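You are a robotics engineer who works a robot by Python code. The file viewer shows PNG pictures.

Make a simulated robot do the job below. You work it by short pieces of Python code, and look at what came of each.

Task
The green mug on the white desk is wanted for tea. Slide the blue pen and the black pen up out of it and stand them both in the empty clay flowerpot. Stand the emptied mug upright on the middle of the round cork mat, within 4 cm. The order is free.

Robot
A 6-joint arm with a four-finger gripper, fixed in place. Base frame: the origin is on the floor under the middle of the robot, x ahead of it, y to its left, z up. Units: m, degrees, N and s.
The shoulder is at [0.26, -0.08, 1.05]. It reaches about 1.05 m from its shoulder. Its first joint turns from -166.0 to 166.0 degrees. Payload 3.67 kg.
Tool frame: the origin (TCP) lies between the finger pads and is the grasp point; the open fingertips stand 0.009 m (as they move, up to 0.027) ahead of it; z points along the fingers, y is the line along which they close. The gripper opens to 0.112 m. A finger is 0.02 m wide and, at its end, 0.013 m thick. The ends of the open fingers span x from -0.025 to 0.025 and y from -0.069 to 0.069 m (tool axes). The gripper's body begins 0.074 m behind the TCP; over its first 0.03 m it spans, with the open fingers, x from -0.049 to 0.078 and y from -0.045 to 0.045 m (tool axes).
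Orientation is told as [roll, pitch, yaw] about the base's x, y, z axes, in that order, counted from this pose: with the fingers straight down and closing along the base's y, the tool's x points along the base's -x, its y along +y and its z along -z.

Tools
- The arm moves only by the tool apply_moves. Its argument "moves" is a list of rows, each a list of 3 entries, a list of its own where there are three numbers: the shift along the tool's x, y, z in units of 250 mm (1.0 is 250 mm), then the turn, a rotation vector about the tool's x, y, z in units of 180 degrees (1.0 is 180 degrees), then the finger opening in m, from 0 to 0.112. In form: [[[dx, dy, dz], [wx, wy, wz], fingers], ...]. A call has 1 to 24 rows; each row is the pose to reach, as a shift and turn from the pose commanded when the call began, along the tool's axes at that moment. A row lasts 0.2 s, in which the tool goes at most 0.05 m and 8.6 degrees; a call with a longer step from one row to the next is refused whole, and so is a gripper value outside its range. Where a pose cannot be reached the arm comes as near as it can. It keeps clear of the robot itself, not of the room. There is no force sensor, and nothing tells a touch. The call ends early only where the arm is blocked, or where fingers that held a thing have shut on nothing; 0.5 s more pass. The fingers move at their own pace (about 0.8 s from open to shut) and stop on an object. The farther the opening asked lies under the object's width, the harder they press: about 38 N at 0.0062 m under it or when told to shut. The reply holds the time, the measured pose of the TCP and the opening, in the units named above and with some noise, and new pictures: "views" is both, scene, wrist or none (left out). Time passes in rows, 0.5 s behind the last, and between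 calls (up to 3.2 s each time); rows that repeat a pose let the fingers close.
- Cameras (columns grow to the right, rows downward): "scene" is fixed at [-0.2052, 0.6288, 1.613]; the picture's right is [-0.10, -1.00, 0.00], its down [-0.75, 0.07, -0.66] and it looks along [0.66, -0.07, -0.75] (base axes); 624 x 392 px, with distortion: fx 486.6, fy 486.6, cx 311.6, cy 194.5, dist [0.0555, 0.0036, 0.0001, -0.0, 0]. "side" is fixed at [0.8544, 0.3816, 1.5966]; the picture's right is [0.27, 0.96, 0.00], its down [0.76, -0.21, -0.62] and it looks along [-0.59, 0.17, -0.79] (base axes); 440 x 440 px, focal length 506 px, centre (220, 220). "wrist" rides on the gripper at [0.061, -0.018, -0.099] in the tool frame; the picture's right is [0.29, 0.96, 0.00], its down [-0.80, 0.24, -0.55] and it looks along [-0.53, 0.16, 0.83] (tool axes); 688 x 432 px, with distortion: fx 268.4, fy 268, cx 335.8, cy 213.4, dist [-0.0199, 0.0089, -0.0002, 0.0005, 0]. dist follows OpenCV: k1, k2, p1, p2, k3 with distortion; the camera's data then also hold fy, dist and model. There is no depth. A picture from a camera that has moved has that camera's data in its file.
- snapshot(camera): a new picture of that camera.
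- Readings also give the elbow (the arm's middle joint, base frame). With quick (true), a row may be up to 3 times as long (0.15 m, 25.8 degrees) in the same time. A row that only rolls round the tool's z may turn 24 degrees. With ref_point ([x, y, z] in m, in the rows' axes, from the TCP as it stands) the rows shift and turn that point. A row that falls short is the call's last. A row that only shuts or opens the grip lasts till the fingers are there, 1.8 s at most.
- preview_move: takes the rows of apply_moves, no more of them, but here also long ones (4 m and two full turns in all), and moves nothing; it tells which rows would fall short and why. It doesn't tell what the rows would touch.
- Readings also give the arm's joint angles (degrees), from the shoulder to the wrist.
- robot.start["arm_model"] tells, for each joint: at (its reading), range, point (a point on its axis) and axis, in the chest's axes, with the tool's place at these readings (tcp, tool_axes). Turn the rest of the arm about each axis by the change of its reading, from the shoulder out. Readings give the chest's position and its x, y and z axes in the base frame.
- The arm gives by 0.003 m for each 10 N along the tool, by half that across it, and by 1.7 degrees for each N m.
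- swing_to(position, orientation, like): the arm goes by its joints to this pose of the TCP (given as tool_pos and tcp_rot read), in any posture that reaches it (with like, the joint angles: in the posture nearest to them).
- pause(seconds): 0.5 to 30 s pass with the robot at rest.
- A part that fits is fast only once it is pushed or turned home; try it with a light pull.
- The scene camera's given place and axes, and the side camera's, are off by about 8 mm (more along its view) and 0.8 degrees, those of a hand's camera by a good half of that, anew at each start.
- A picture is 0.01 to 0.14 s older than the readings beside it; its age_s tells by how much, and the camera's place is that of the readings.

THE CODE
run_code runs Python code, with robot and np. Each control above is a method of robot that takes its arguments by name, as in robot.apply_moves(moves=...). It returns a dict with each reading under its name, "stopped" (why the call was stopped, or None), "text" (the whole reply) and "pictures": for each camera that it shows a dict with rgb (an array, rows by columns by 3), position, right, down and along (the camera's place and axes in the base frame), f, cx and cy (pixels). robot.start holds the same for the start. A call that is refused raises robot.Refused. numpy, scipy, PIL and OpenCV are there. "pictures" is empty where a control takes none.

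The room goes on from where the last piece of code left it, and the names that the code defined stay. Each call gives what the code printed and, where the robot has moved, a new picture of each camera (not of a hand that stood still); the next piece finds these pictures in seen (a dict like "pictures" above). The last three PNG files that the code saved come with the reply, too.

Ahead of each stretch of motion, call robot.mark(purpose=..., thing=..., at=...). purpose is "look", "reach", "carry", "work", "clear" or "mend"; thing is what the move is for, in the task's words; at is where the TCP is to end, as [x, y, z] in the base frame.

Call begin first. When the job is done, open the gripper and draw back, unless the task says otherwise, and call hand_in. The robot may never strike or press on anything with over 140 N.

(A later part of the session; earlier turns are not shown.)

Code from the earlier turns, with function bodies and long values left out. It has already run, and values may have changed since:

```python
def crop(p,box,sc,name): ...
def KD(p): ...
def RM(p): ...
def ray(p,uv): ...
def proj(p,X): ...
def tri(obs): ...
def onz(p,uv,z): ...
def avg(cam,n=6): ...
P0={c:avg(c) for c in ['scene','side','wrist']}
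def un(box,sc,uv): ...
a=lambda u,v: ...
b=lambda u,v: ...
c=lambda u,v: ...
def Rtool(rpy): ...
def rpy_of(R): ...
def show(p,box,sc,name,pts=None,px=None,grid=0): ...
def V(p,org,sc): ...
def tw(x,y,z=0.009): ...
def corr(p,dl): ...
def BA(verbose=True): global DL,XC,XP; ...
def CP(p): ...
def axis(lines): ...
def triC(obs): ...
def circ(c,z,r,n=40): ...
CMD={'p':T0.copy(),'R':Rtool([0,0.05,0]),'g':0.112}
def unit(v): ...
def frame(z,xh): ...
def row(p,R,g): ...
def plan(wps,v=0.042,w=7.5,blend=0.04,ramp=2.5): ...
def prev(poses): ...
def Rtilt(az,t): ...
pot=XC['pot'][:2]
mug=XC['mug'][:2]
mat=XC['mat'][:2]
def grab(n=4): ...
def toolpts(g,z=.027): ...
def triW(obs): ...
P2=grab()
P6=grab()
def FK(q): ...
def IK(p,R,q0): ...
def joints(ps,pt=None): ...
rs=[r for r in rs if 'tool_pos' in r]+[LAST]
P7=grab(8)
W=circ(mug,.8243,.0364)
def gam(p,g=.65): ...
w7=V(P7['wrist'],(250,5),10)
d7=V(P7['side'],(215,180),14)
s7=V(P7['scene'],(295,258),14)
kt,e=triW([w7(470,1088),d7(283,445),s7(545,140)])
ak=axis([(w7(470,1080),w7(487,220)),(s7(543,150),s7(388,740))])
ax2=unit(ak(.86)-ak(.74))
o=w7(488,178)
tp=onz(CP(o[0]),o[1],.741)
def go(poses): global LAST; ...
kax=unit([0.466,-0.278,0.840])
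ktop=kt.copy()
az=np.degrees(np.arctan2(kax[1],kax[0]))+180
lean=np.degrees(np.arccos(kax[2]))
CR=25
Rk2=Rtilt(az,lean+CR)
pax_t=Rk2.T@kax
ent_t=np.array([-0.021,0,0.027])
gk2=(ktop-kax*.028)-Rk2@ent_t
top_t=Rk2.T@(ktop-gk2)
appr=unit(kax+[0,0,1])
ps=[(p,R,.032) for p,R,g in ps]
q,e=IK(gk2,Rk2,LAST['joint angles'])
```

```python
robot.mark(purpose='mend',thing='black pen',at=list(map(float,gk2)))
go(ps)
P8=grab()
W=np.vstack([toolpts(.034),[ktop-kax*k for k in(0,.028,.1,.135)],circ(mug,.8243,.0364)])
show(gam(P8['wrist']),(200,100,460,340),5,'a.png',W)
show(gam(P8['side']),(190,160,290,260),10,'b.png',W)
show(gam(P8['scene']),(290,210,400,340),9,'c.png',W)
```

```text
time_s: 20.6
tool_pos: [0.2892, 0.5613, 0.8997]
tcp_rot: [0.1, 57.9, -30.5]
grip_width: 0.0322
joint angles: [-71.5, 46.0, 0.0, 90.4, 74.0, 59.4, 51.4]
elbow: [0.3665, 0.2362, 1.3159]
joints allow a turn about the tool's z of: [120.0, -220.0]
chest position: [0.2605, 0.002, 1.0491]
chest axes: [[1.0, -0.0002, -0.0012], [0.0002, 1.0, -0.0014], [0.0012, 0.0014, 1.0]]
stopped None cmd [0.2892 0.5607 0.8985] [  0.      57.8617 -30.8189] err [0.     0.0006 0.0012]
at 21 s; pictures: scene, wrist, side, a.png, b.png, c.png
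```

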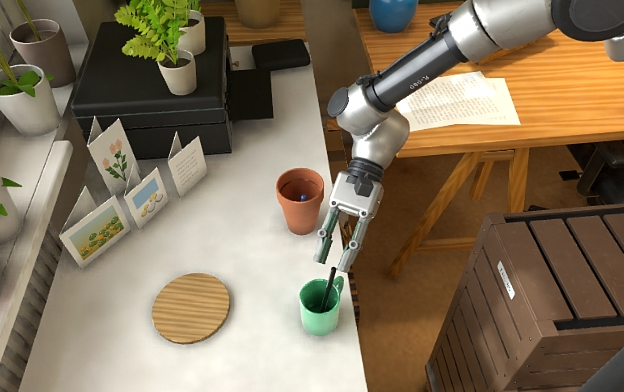

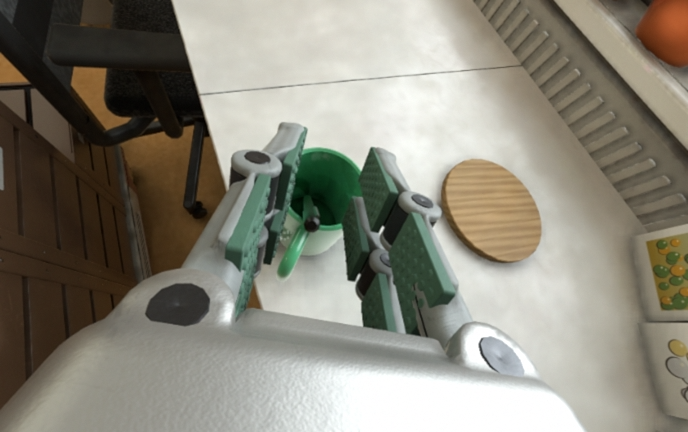

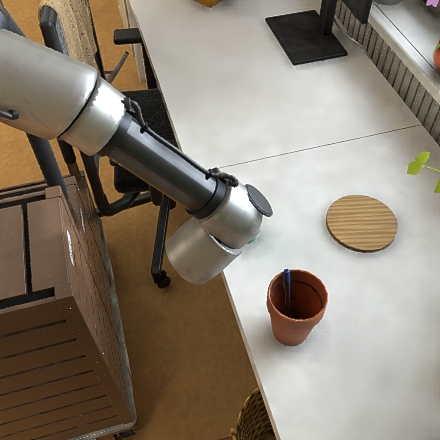

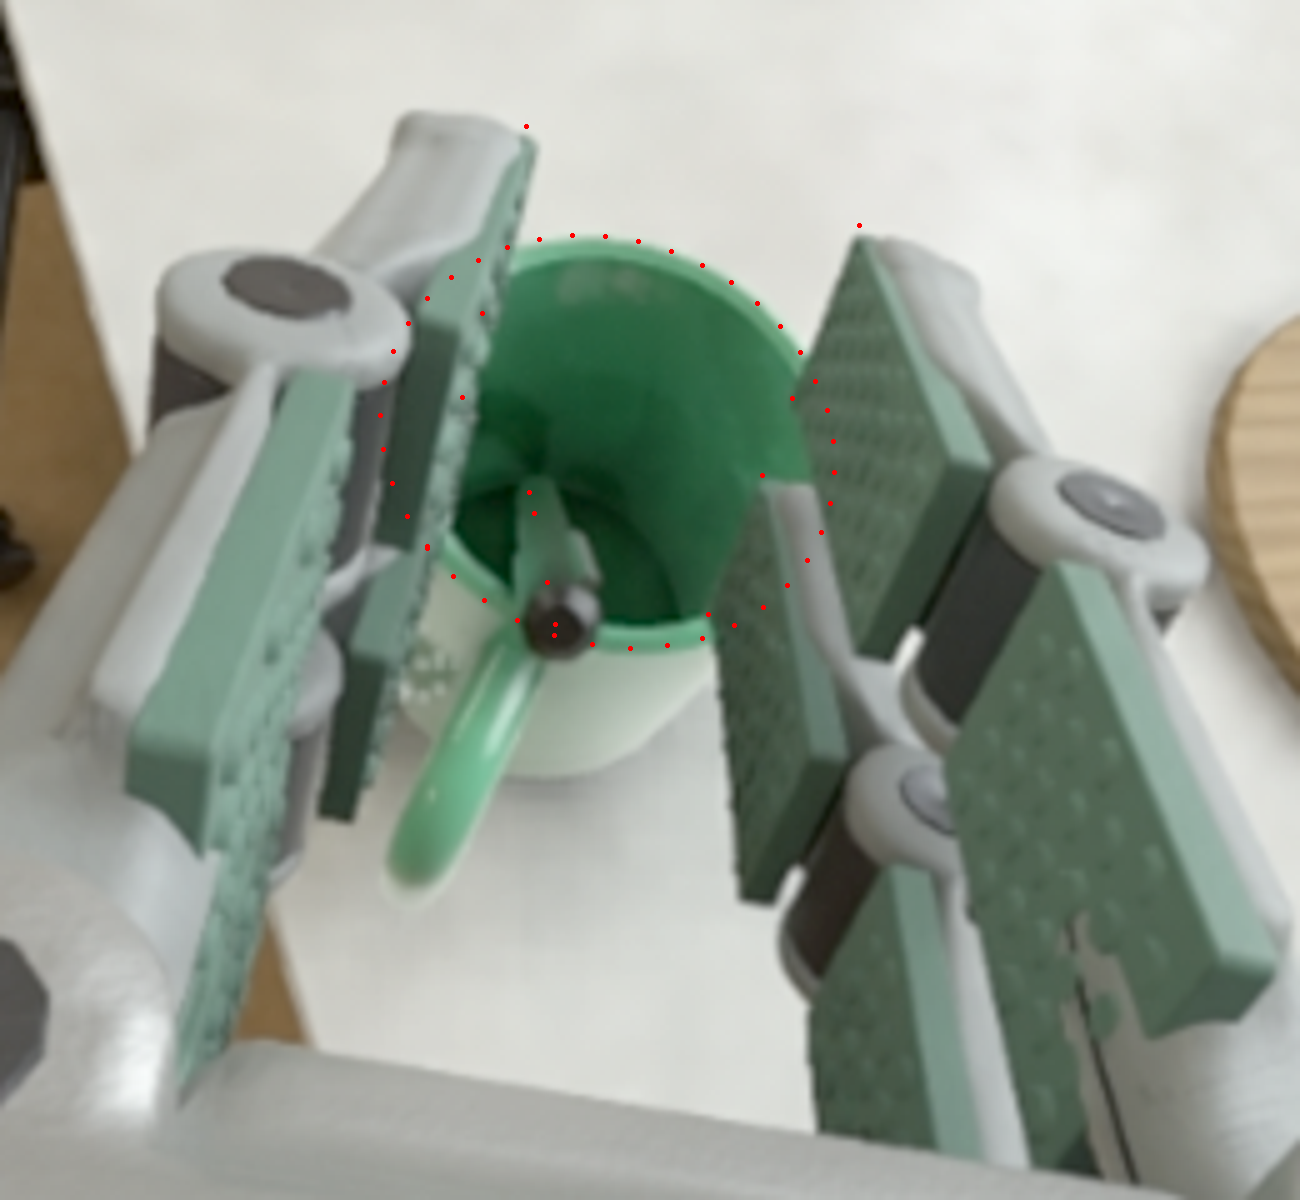

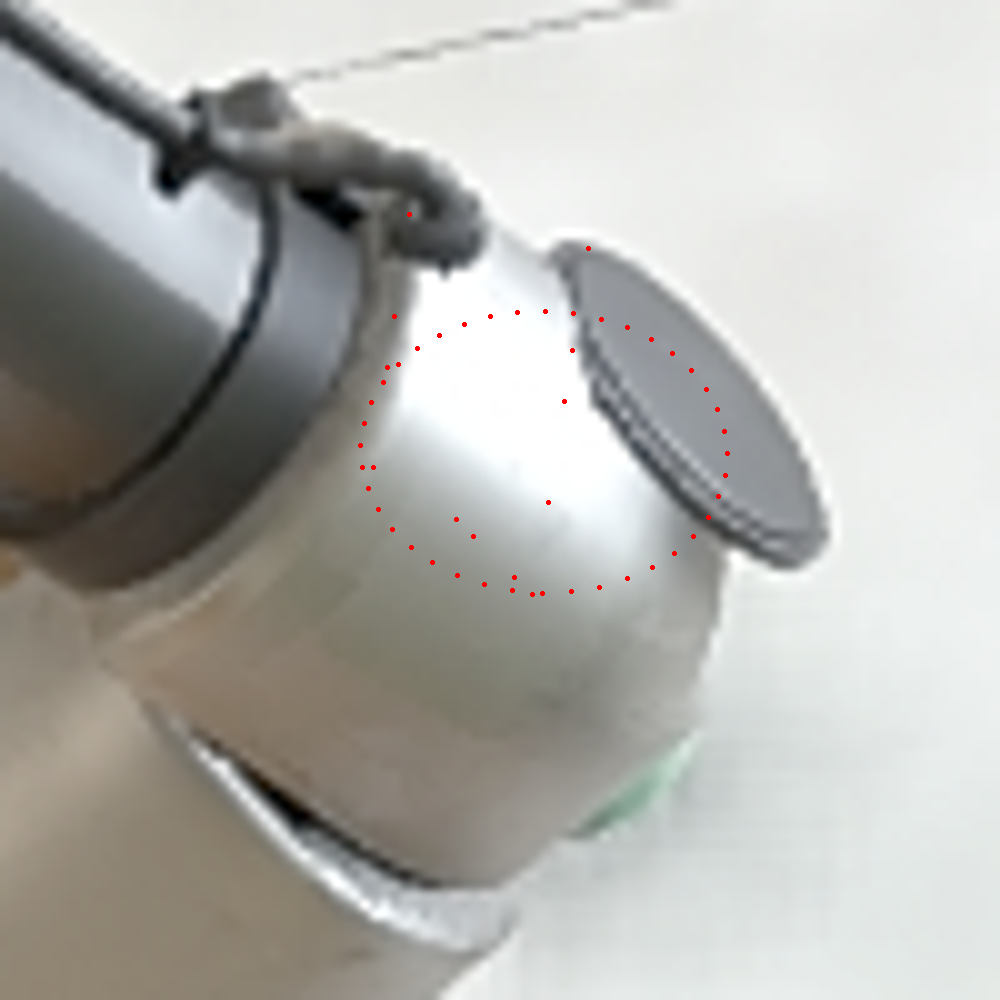

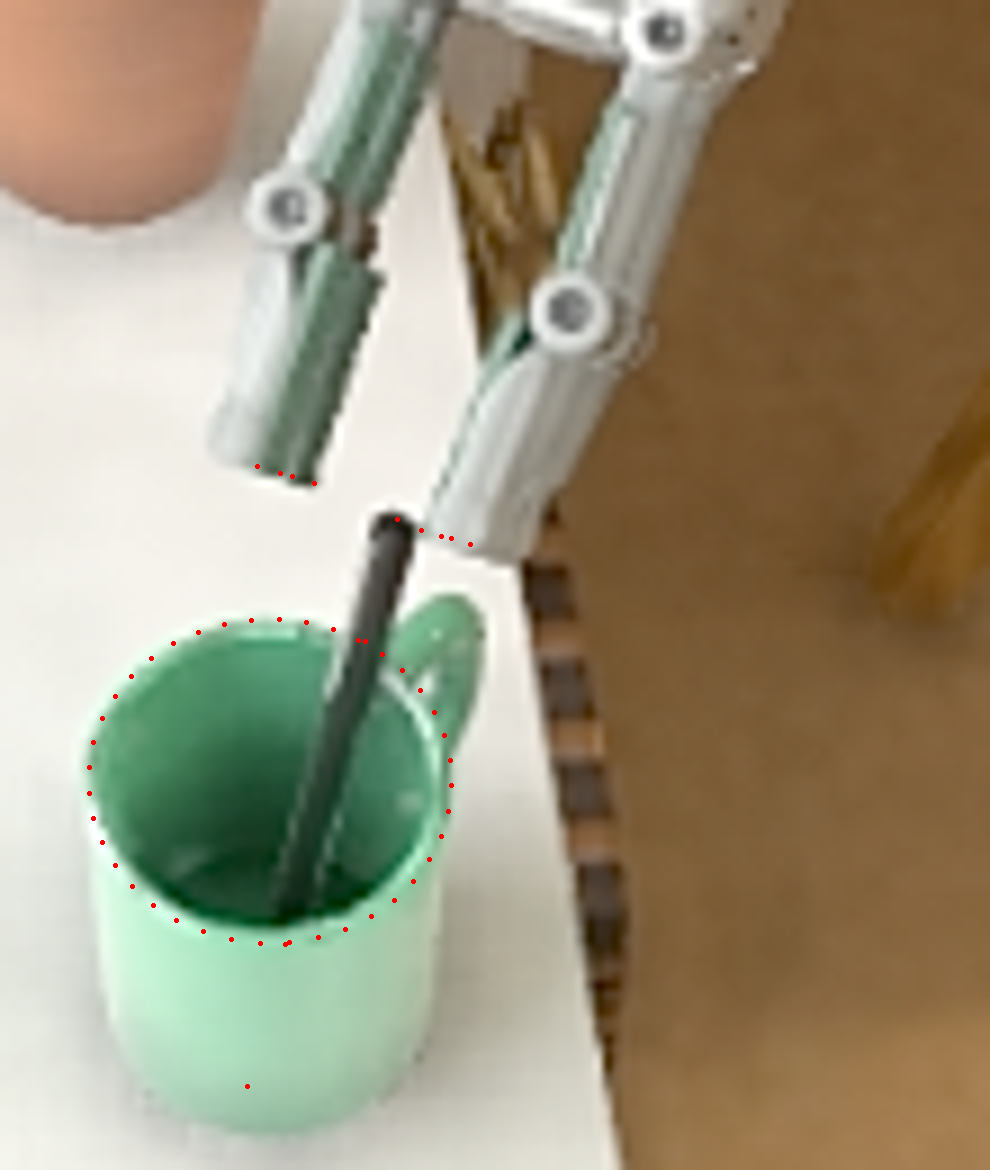

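```python
gk2=gk2+np.array([0.0004,0,-0.001])
ps=plan([(gk2,Rk2,.032)],v=.016,ramp=1.5)+[(gk2,Rk2,0.0)]
go(ps)
P9=grab()
W=np.vstack([[ktop-kax*k for k in(0,.028,.1,.135)],circ(mug,.8243,.0364)])
show(gam(P9['wrist']),(220,110,420,310),6,'a.png',W)
show(gam(P9['scene']),(290,210,400,340),9,'c.png',W)
```

```text
time_s: 22.4
tool_pos: [0.2816, 0.5663, 0.8634]
tcp_rot: [-0.3, 57.9, -30.8]
grip_width: 0.0106
joint angles: [-72.2, 49.8, 0.0, 89.3, 76.1, 58.4, 48.5]
elbow: [0.3668, 0.2508, 1.294]
joints allow a turn about the tool's z of: [120.0, -220.0]
chest position: [0.2604, 0.0021, 1.0491]
chest axes: [[1.0, 0.0, -0.0012], [0.0, 1.0, -0.0014], [0.0012, 0.0014, 1.0]]
stopped None cmd [0.2811 0.5657 0.8639] [  0.      57.8617 -30.8189] err [ 0.0005  0.0006 -0.0005]
at 22 s; pictures: scene, wrist, side, a.png, c.png
```

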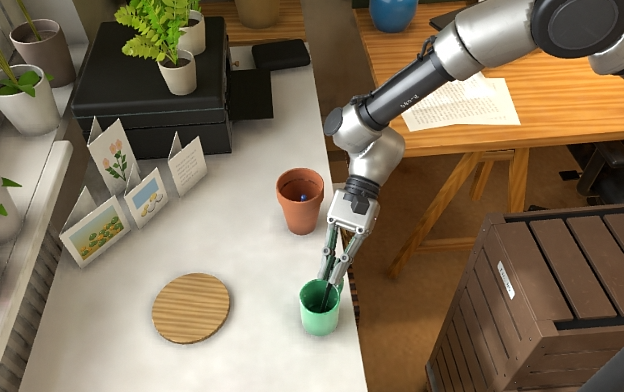

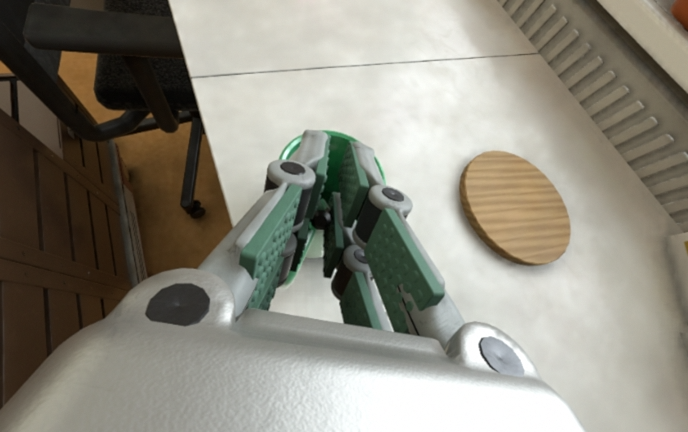

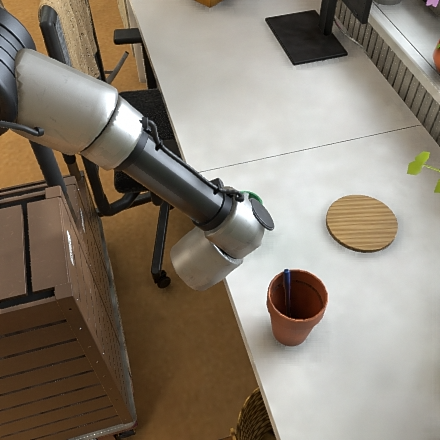

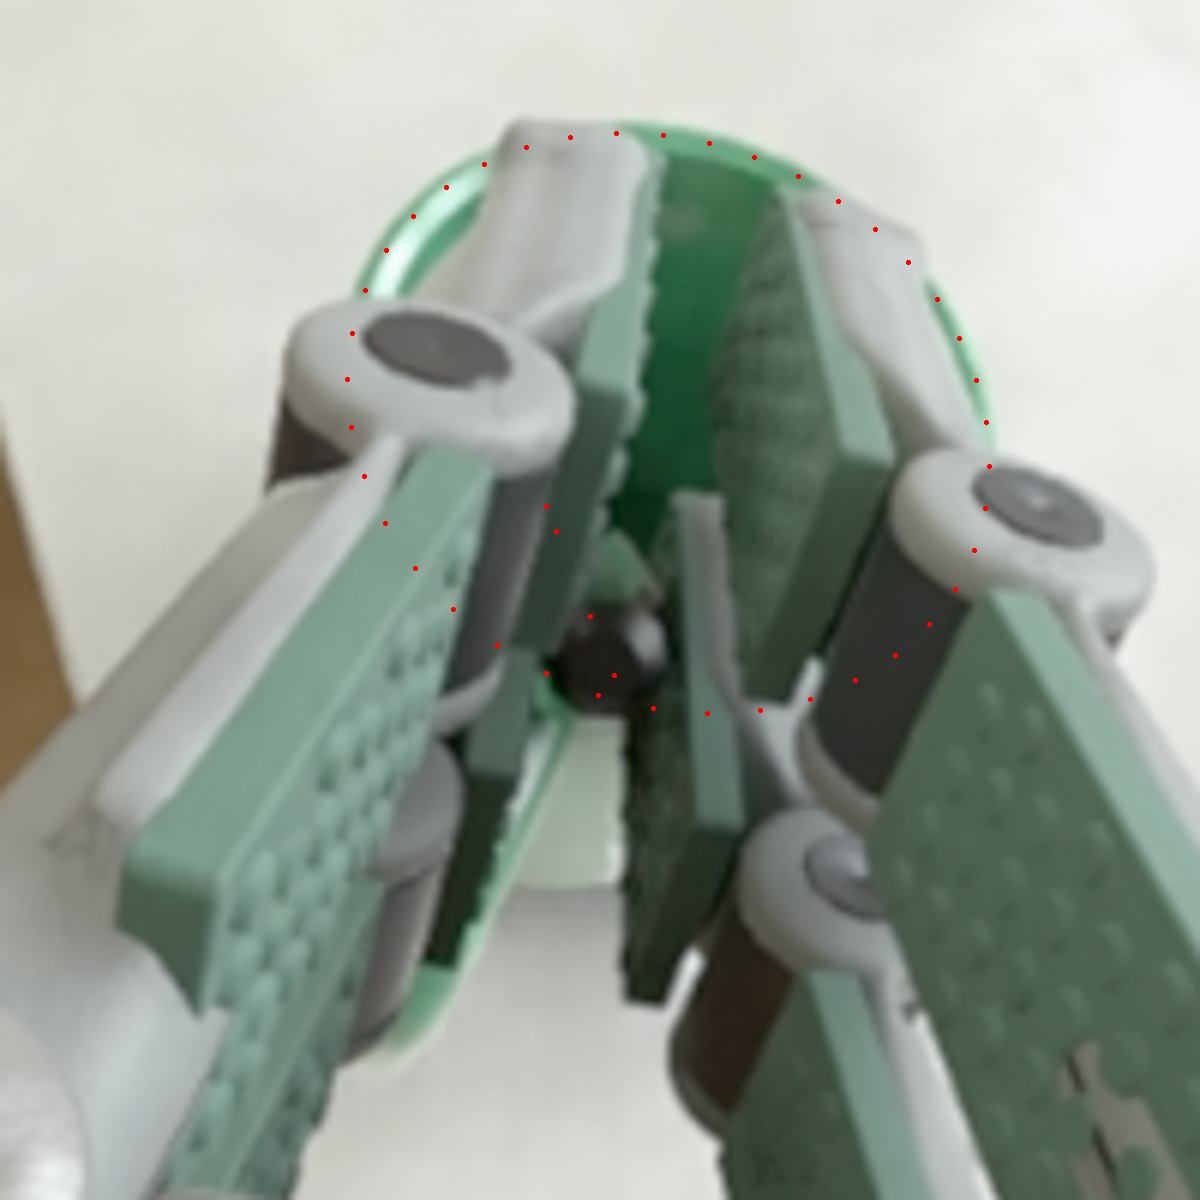

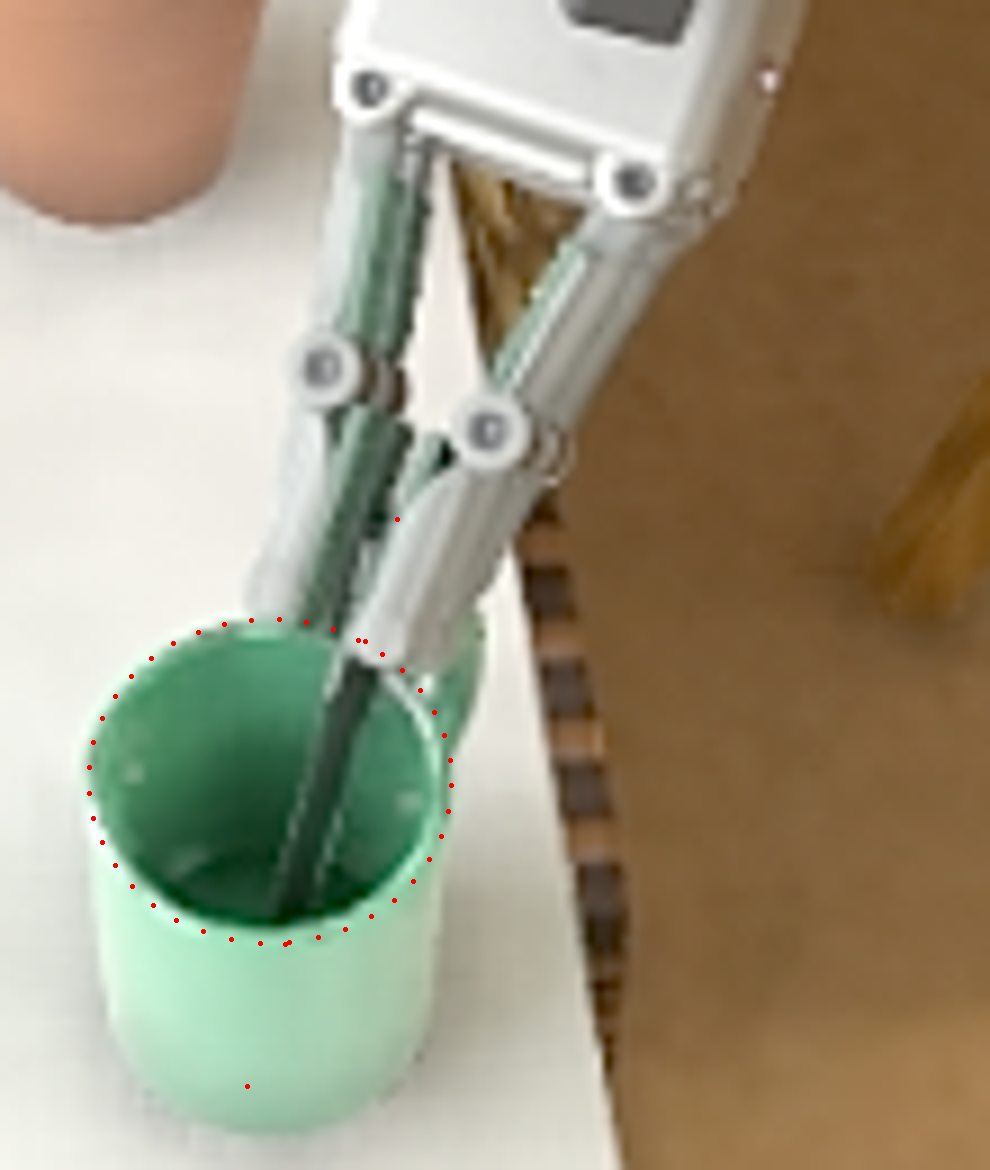

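```python
top_t=Rk2.T@(ktop-gk2);tip_t=top_t-pax_t*.140;print(top_t,tip_t)
hw=np.array([np.cos(np.radians(-58)),np.sin(np.radians(-58))])
Rq=Rtilt(122,30)
relk=np.r_[pot+hw*.009,.743]-Rq@tip_t
topk=np.r_[pot+hw*.012,.898]-Rq@tip_t
Ru=Rtilt(az-5,42)
upk=np.r_[mug+[0.003,0],.905]-Ru@tip_t
ps=plan([(upk,Ru,0),(topk,Rq,0)],blend=.055,v=.028,ramp=3)
joints(ps+[(relk,Rq,0)],tip_t)
for p,R,g in ps:
    t=p+R@tip_t;d=R@pax_t
    if t[2]<.826: print(np.linalg.norm(t[:2]-mug),np.linalg.norm((t+d*(.8243-t[2])/d[2])[:2]-mug))
```

```text
[-0.0081 -0.0002  0.0014] [-0.0673 -0.0002  0.1283]
[0.281  0.5659 0.8684] [0.2192 0.6027 0.7427] [-72.  49.  89.  76.  58.  49.] 0.0 0.0
[0.2809 0.5664 0.8819] [0.2214 0.6022 0.7547] [-73.  47.  90.  74.  57.  52.] 0.0 0.0
[0.2806 0.5673 0.9044] [0.2252 0.6013 0.7749] [-74.  44.  90.  71.  56.  56.] 0.0 0.0
[0.2802 0.5684 0.9314] [0.2298 0.6001 0.7994] [-75.  41.  90.  68.  54.  62.] 0.0 0.0
[0.2799 0.5695 0.9584] [0.2345 0.5987 0.824 ] [-76.  38.  90.  64.  54.  68.] 0.0 0.0
[0.2796 0.5705 0.9854] [0.2391 0.5973 0.8489] [-77.  35.  89.  59.  53.  75.] 0.0 0.0
[0.282  0.5719 1.0122] [0.247  0.5959 0.8738] [-78.  32.  88.  54.  53.  82.] 0.0 0.0
[0.2962 0.5742 1.0345] [0.2673 0.5953 0.8942] [-78.  31.  87.  49.  54.  89.] 0.0 0.0
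[0.321  0.5771 1.044 ] [0.2971 0.5958 0.9024] [-77.  30.  85.  45.  54.  93.] 0.0 0.0
[0.3479 0.5799 1.0445] [0.3275 0.5968 0.9021] [-76.  31.  83.  43.  54.  96.] 0.0 0.0
[0.3748 0.5826 1.0442] [0.3577 0.5977 0.9012] [-74.  32.  82.  40.  54.  99.] 0.0 0.0
[0.4017 0.5853 1.0439] [0.3878 0.5984 0.9003] [-73.  33.  80.  38.  54. 102.] 0.0 0.0
[0.4286 0.588  1.0435] [0.4178 0.599  0.8995] [-71.  34.  78.  36.  55. 105.] 0.0 0.0
[0.4555 0.5907 1.0432] [0.4478 0.5994 0.8988] [-70.  35.  76.  33.  55. 108.] 0.0 0.0
[0.4779 0.593  1.0429] [0.4727 0.5996 0.8983] [-69.  36.  74.  31.  56. 110.] 0.0 0.0
[0.4913 0.5944 1.0428] [0.4876 0.5997 0.8981] [-68.  37.  73.  30.  56. 112.] 0.0 0.0
[0.4958 0.5948 1.0427] [0.4925 0.5997 0.898 ] [-68.  37.  72.  29.  56. 112.] 0.0 0.0
[0.4942 0.5974 0.8877] [0.491  0.6022 0.743 ] [-68.  47.  78.  37.  43. 101.] 0.0 0
0.028905326478073843 0.024594464290973436
0.026616316014393956 0.01731180282134746
0.022746136925838156 0.007321646168854688
0.01801744504897485 0.0061622766954931695
0.013206894512080533 0.013094260544425305
at 22 s; pictures: none, as the robot has not moved
```

```python
robot.mark(purpose='carry',thing='black pen',at=list(map(float,relk)))
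go(ps)
P10=grab()
W=np.vstack([[CMD['p']+CMD['R']@(top_t-pax_t*k) for k in(0,.05,.1,.14)],circ(pot,.864,.049)])
show(gam(P10['wrist']),(220,110,420,310),6,'a.png',W)
show(CP(P10['side']),(220,150,380,360),6,'b.png',W)
show(CP(P10['scene']),(240,70,380,250),6,'c.png',W)
```

```text
time_s: 26.2
tool_pos: [0.4958, 0.5939, 1.044]
tcp_rot: [-0.1, 30.0, -57.8]
grip_width: 0.0106
joint angles: [-67.9, 36.7, 0.0, 72.3, 29.2, 56.1, 112.3]
elbow: [0.3668, 0.1867, 1.3656]
joints allow a turn about the tool's z of: [60.0, -280.0]
chest position: [0.2606, 0.002, 1.0491]
chest axes: [[1.0, 0.0, -0.0013], [0.0, 1.0, -0.0013], [0.0013, 0.0013, 1.0]]
stopped None cmd [0.4958 0.5948 1.0427] [  0.  30. -58.] err [-0.     -0.0009  0.0013]
at 26 s; pictures: scene, wrist, side, a.png, b.png, c.png
```

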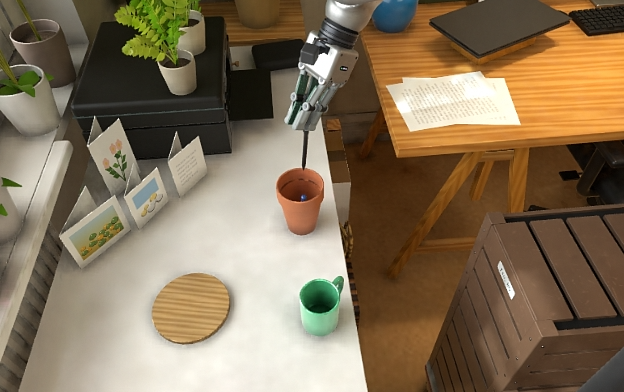

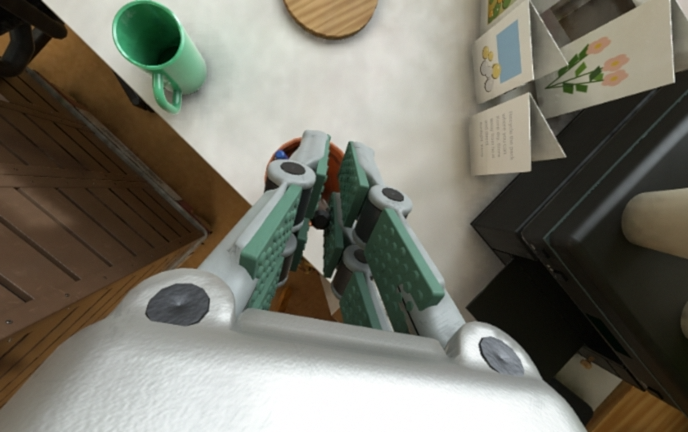

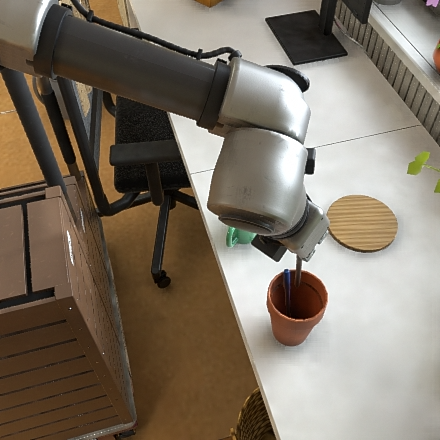

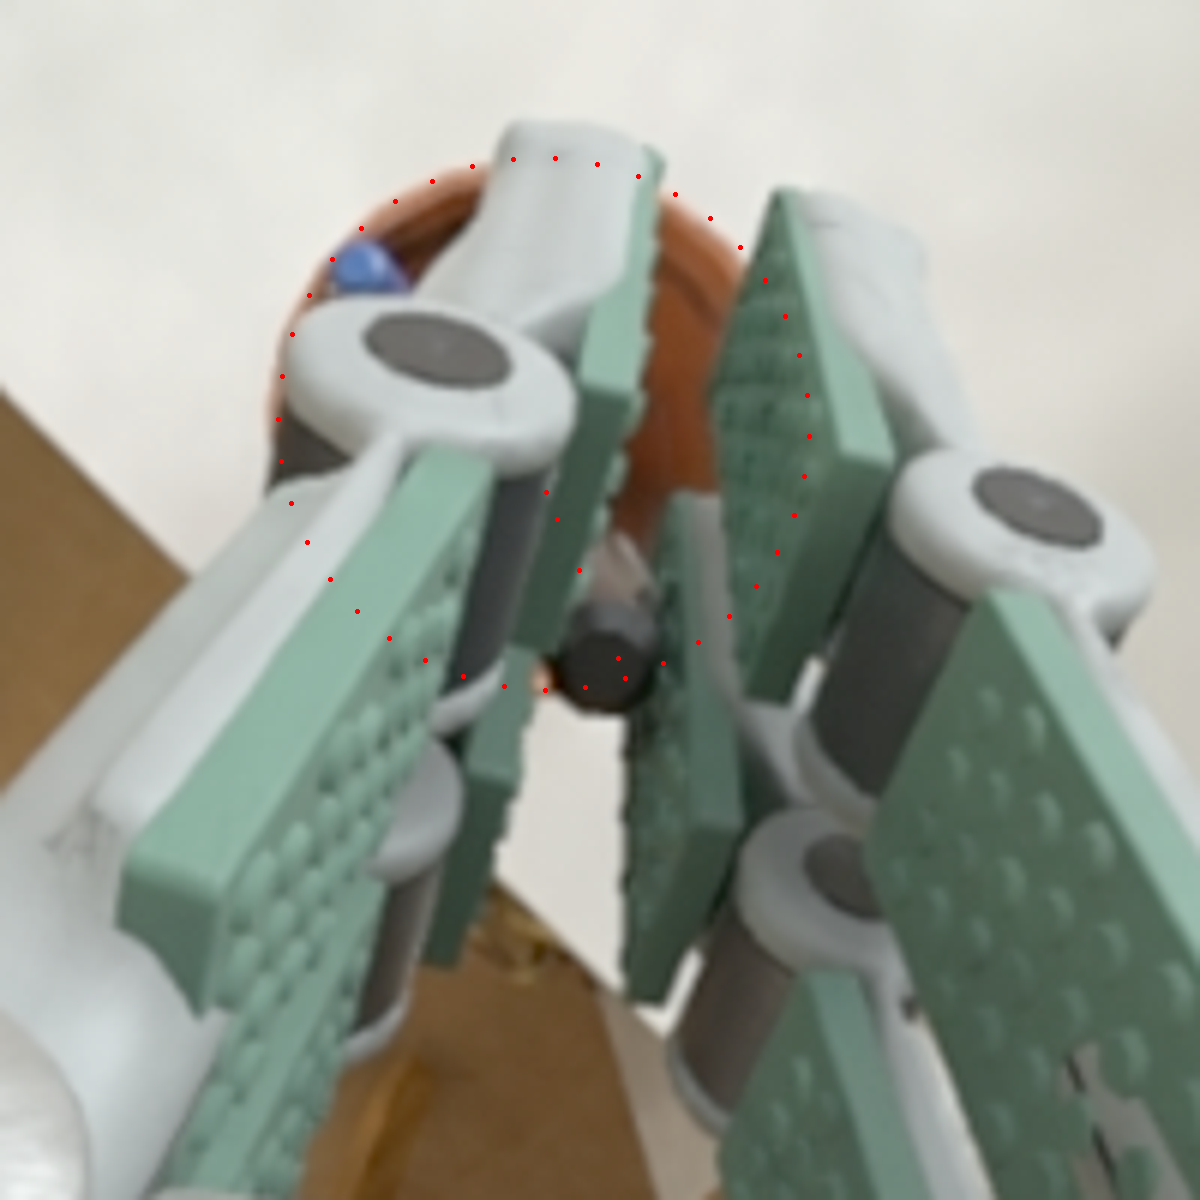

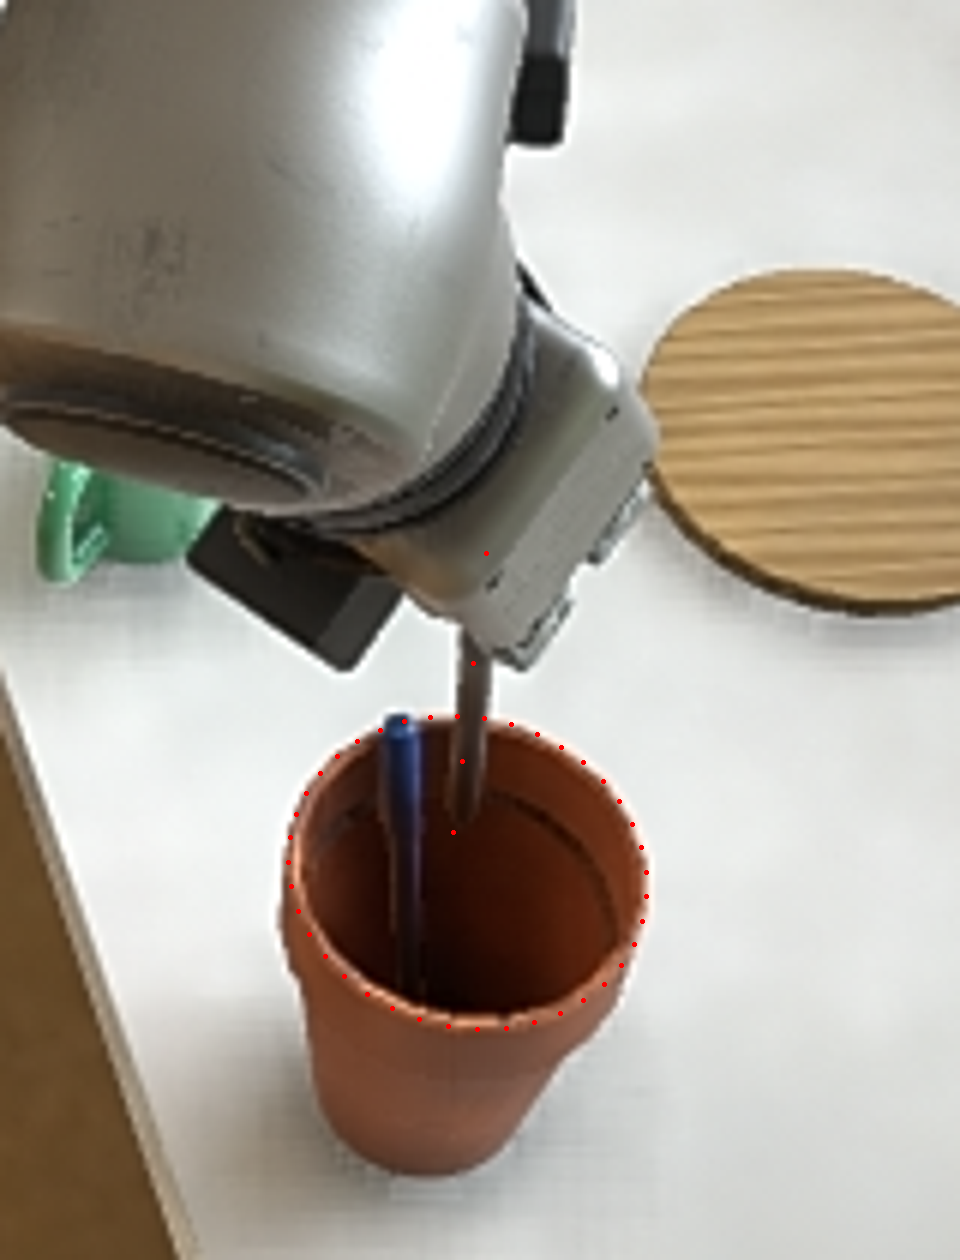

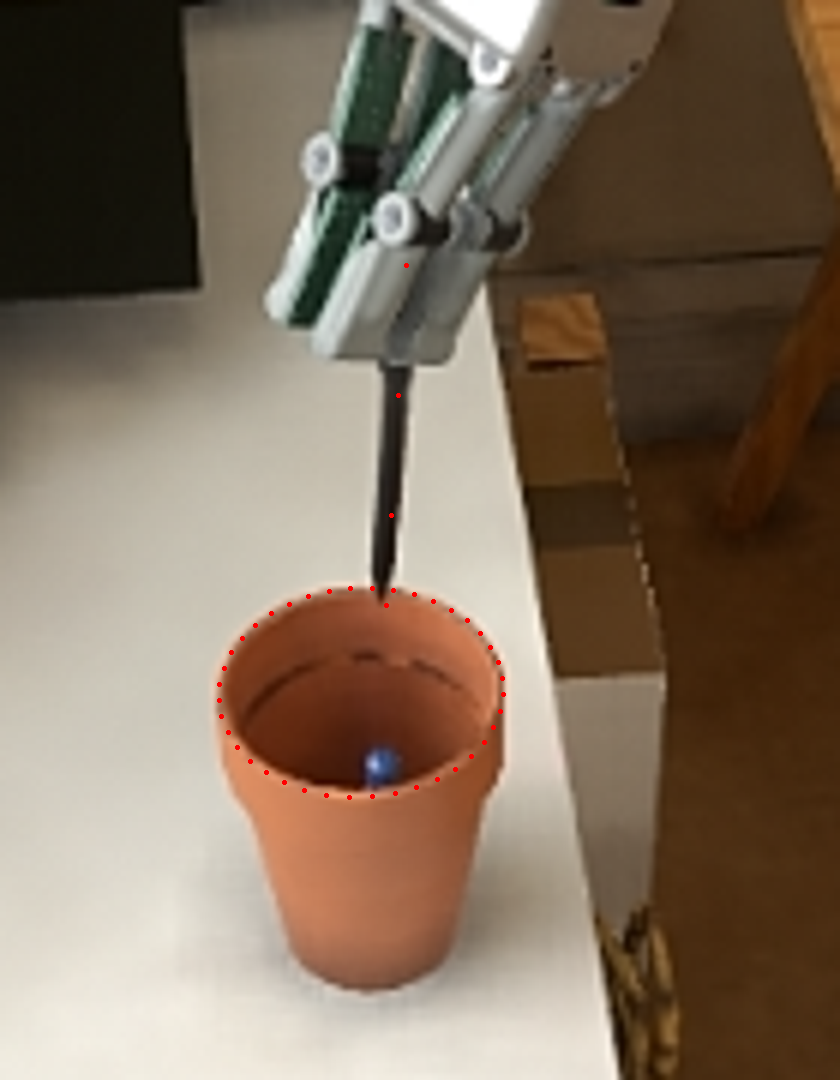

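```python
d10=V(P10['side'],(220,150),6);s10=V(P10['scene'],(240,70),6)
X,e=triW([d10(461,836),s10(381,606)]);print('tip',X,e)
relk=CMD['p']+np.r_[pot+hw*.008+[.002,0],.7435]-X;print(relk)
ps=plan([(relk,Rq,0)],v=.026,ramp=3)
r=go(ps)
if r['stopped'] is None:
    robot.mark(purpose='clear',thing='black pen',at=list(map(float,relk+[0,0,.07])))
    go([(relk,Rq,0.022)])
P11=grab()
show(gam(P11['wrist']),(180,80,460,340),4,'a.png',circ(pot,.864,.049))
show(CP(P11['scene']),(250,110,360,250),7,'c.png',circ(pot,.864,.049))
```

```text
tip [0.4935 0.6015 0.8969] [-0.  0. -0. -0.]
[0.4948 0.5964 0.8893]
time_s: 28.5
tool_pos: [0.4946, 0.5967, 0.8883]
tcp_rot: [0.1, 30.3, -58.1]
grip_width: 0.0106
joint angles: [-67.6, 46.7, 0.0, 78.3, 37.2, 42.4, 100.5]
elbow: [0.3856, 0.23, 1.3124]
joints allow a turn about the tool's z of: [70.0, -270.0]
chest position: [0.2606, 0.0021, 1.0491]
chest axes: [[1.0, 0.0, -0.0013], [0.0, 1.0, -0.0014], [0.0013, 0.0014, 1.0]]
stopped None cmd [0.4948 0.5964 0.8893] [  0.  30. -58.] err [-0.0002  0.0003 -0.001 ]
time_s: 29.2
tool_pos: [0.4941, 0.5967, 0.8881]
tcp_rot: [0.0, 30.3, -58.1]
grip_width: 0.0221
joint angles: [-67.6, 46.7, 0.0, 78.3, 37.2, 42.4, 100.6]
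elbow: [0.3904, 0.2319, 1.31]
joints allow a turn about the tool's z of: [70.0, -270.0]
chest position: [0.2606, 0.0021, 1.0491]
chest axes: [[1.0, 0.0, -0.0013], [0.0, 1.0, -0.0014], [0.0013, 0.0014, 1.0]]
stopped None cmd [0.4948 0.5964 0.8893] [  0.  30. -58.] err [-0.0007  0.0003 -0.0012]
at 29 s; pictures: scene, wrist, side, a.png, c.png
```

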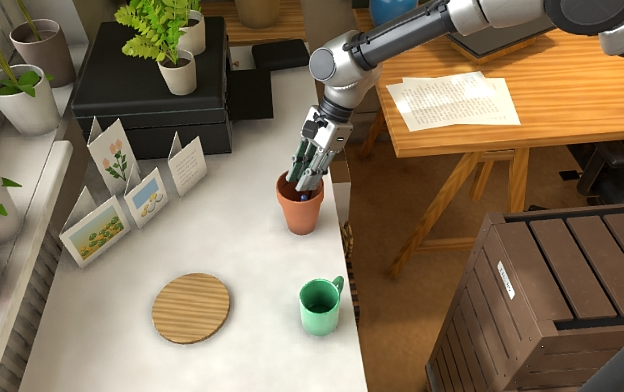

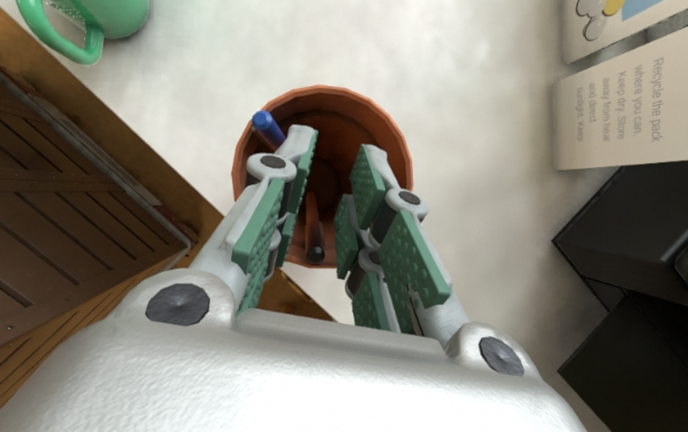

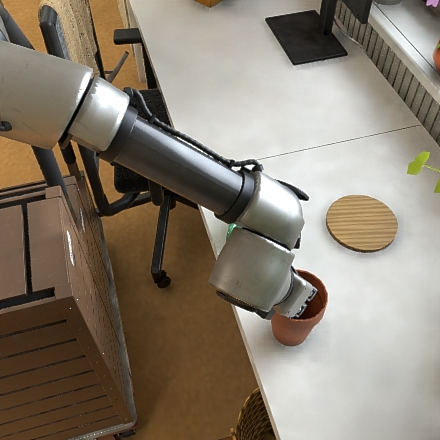

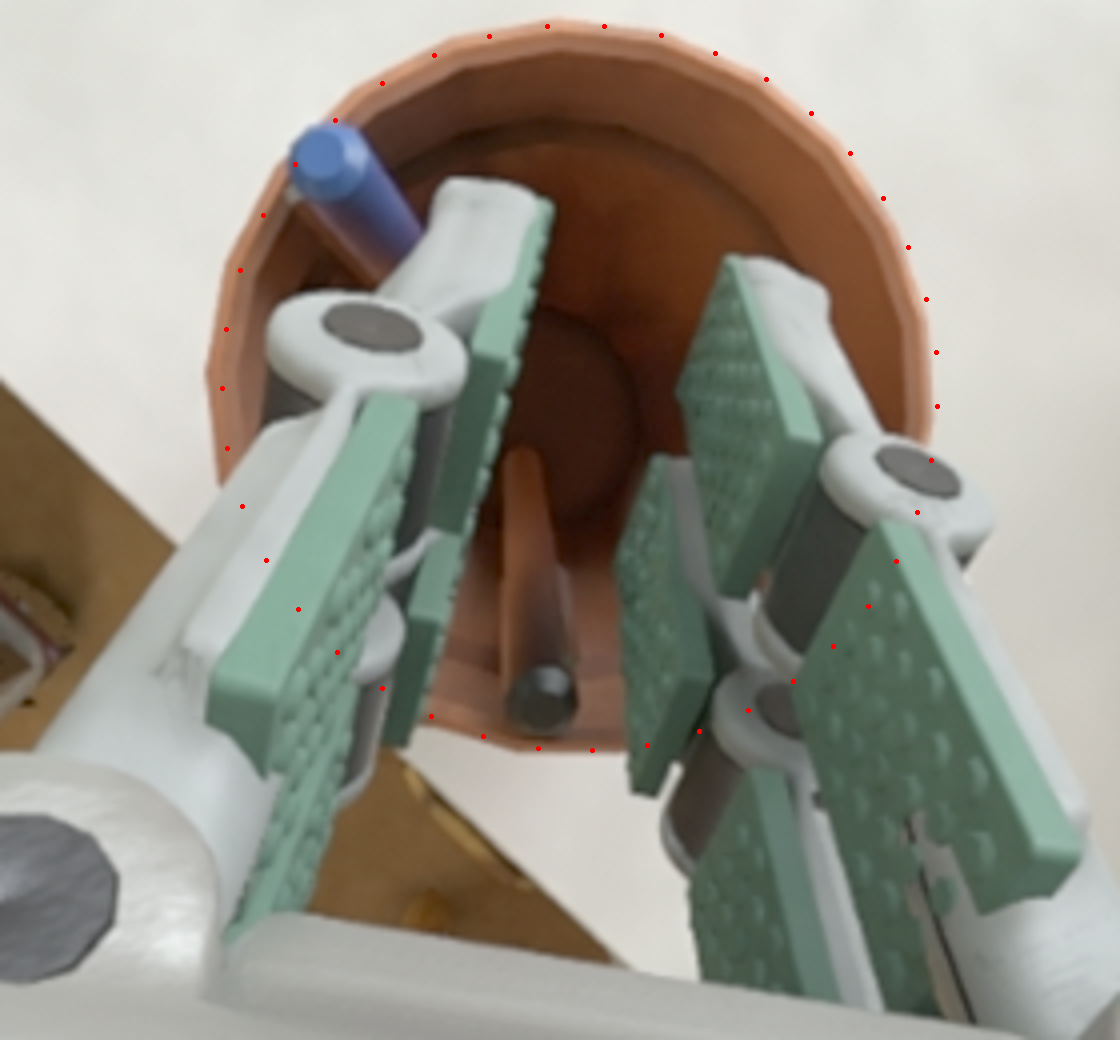

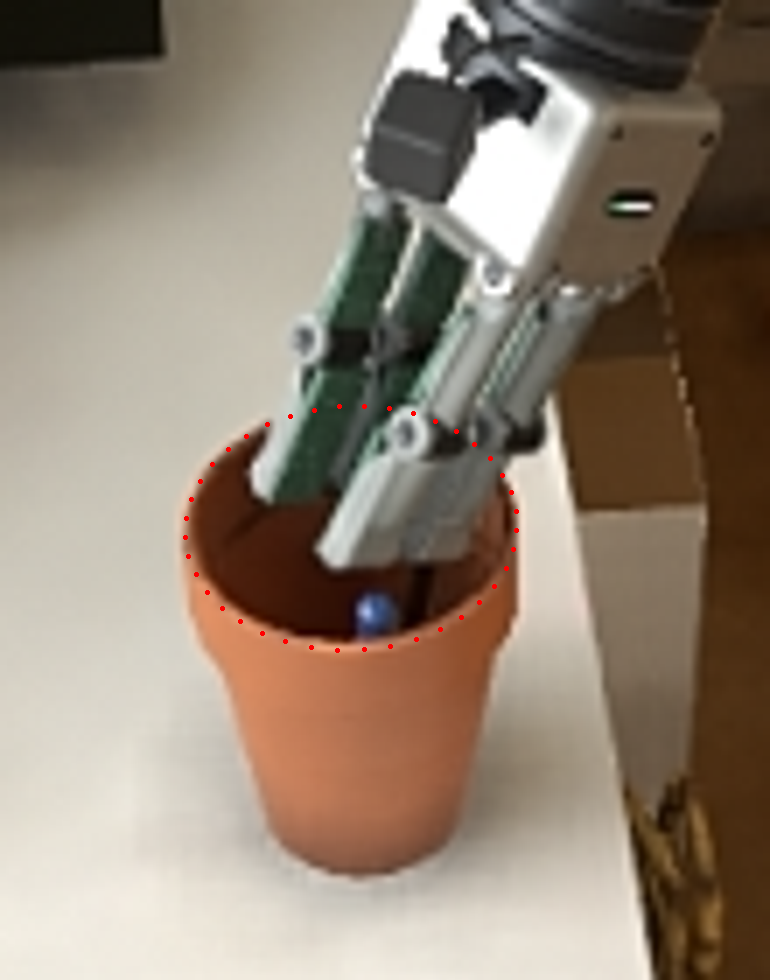

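```python
TI=52
Rm=Rtilt(132,TI);c_t=np.array([0,0,.008]);gm=np.r_[mug,.798]-Rm@c_t
Rm2=Rtilt(108,TI);pm=np.r_[mat,.798+.008]-Rm2@c_t
ap=unit(-Rm[:,2]+[0,0,1.])
ps=plan([(relk+[0,0,.085],Rq,.022),(gm+ap*.17,Rm,.104),(gm,Rm,.104)],blend=[.04,.08],v=.036,ramp=3)
ps=[(p,R,.022 if p[2]<.935 and p[0]>.45 else .104) for p,R,g in ps]
def hull(g):
    L=[[x,y*(g/2+d),z] for x in(-.025,0,.025) for y in(-1,1) for d,z in((0,.027),(.014,.027),(.025,-.02))]
    L+=[[x,y,z] for x in(-.05,0,.05) for y in(-.045,0,.045) for z in(-.074,-.12,-.17,-.22,-.3)]
    return np.array(L)
def clr(p,R,g,c,r,z):
    X=p+hull(g)@R.T;dr=np.maximum(np.linalg.norm(X[:,:2]-c,axis=1)-r,0);dz=np.maximum(X[:,2]-z,0);return round(float(np.hypot(dr,dz).min()),3)
joints(ps+[(gm+[0,0,.05],Rm,0),(pm+[0,0,.04],Rm2,0),(pm,Rm2,0)])
print([clr(*x,pot,.05,.88) for x in ps]);print([clr(*x,mug,.0365,.825) for x in ps]);print(clr(pm,Rm2,.1,pot,.05,.88))
# mat and desk heights from the later wrist views
show(gam(P8['wrist']),(425,145,560,280),8,'a.png',np.vstack([circ(mat,.7447,.0744)]))
show(gam(P2['wrist']),(440,125,590,255),8,'b.png',np.vstack([circ(mat,.7447,.0744),circ(mat,.7367,.0744)]))
show(gam(P0['side']),(320,185,405,260),12,'c.png',np.vstack([circ(mat,.7447,.0744),circ(mat,.7367,.0744)]))
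```

```text
[0.4948 0.5964 0.8952]  [-68.  47.  78.  36.  43. 101.] 0.0 0.022
[0.4948 0.5964 0.9128]  [-68.  45.  77.  35.  45. 103.] 0.0 0.022
[0.4944 0.5963 0.942 ]  [-68.  43.  77.  34.  47. 105.] 0.0 0.104
[0.4761 0.5904 0.969 ]  [-68.  40.  79.  36.  48. 104.] 0.0 0.104
[0.443  0.5797 0.9694]  [-69.  37.  85.  43.  45.  97.] 0.0 0.104
[0.4097 0.5689 0.9662]  [-70.  35.  89.  51.  44.  89.] 0.0 0.104
[0.3764 0.5581 0.963 ]  [-71.  34.  94.  59.  43.  81.] 0.0 0.104
[0.3433 0.5493 0.9558]  [-71.  33.  98.  67.  43.  72.] 0.0 0.104
[0.313  0.5463 0.9388]  [-73.  34. 101.  75.  43.  63.] 0.0 0.104
[0.2903 0.5506 0.9126]  [-74.  38. 101.  82.  42.  56.] 0.0 0.104
[0.2766 0.5604 0.8819]  [-75.  42. 100.  86.  42.  52.] 0.0 0.104
[0.2663 0.5718 0.8503]  [-76.  46.  98.  89.  41.  48.] 0.0 0.104
[0.2577 0.5814 0.824 ]  [-77.  49.  96.  92.  41.  46.] 0.0 0.104
[0.2526 0.5871 0.8082]  [-77.  51.  95.  93.  40.  45.] 0.0 0.104
[0.2509 0.589  0.8029]  [-77.  52.  94.  94.  40.  44.] 0.0 0.104
[0.2509 0.589  0.8529]  [-78.  46.  96.  89.  40.  51.] 0.0 0
[0.2996 0.8367 0.8509]  [-86.  68.  47.  50.  23. 118.] 0.0 0
[0.2996 0.8367 0.8109]  [-86.  72.  45.  54.  22. 114.] 0.0 0
[0.0, 0.0, 0.027, 0.053, 0.052, 0.049, 0.047, 0.06, 0.073, 0.076, 0.083, 0.092, 0.094, 0.094, 0.095]
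[0.183, 0.189, 0.173, 0.179, 0.16, 0.14, 0.125, 0.11, 0.09, 0.063, 0.035, 0.018, 0.016, 0.016, 0.016]
0.051
at 29 s; pictures: a.png, b.png, c.png
```

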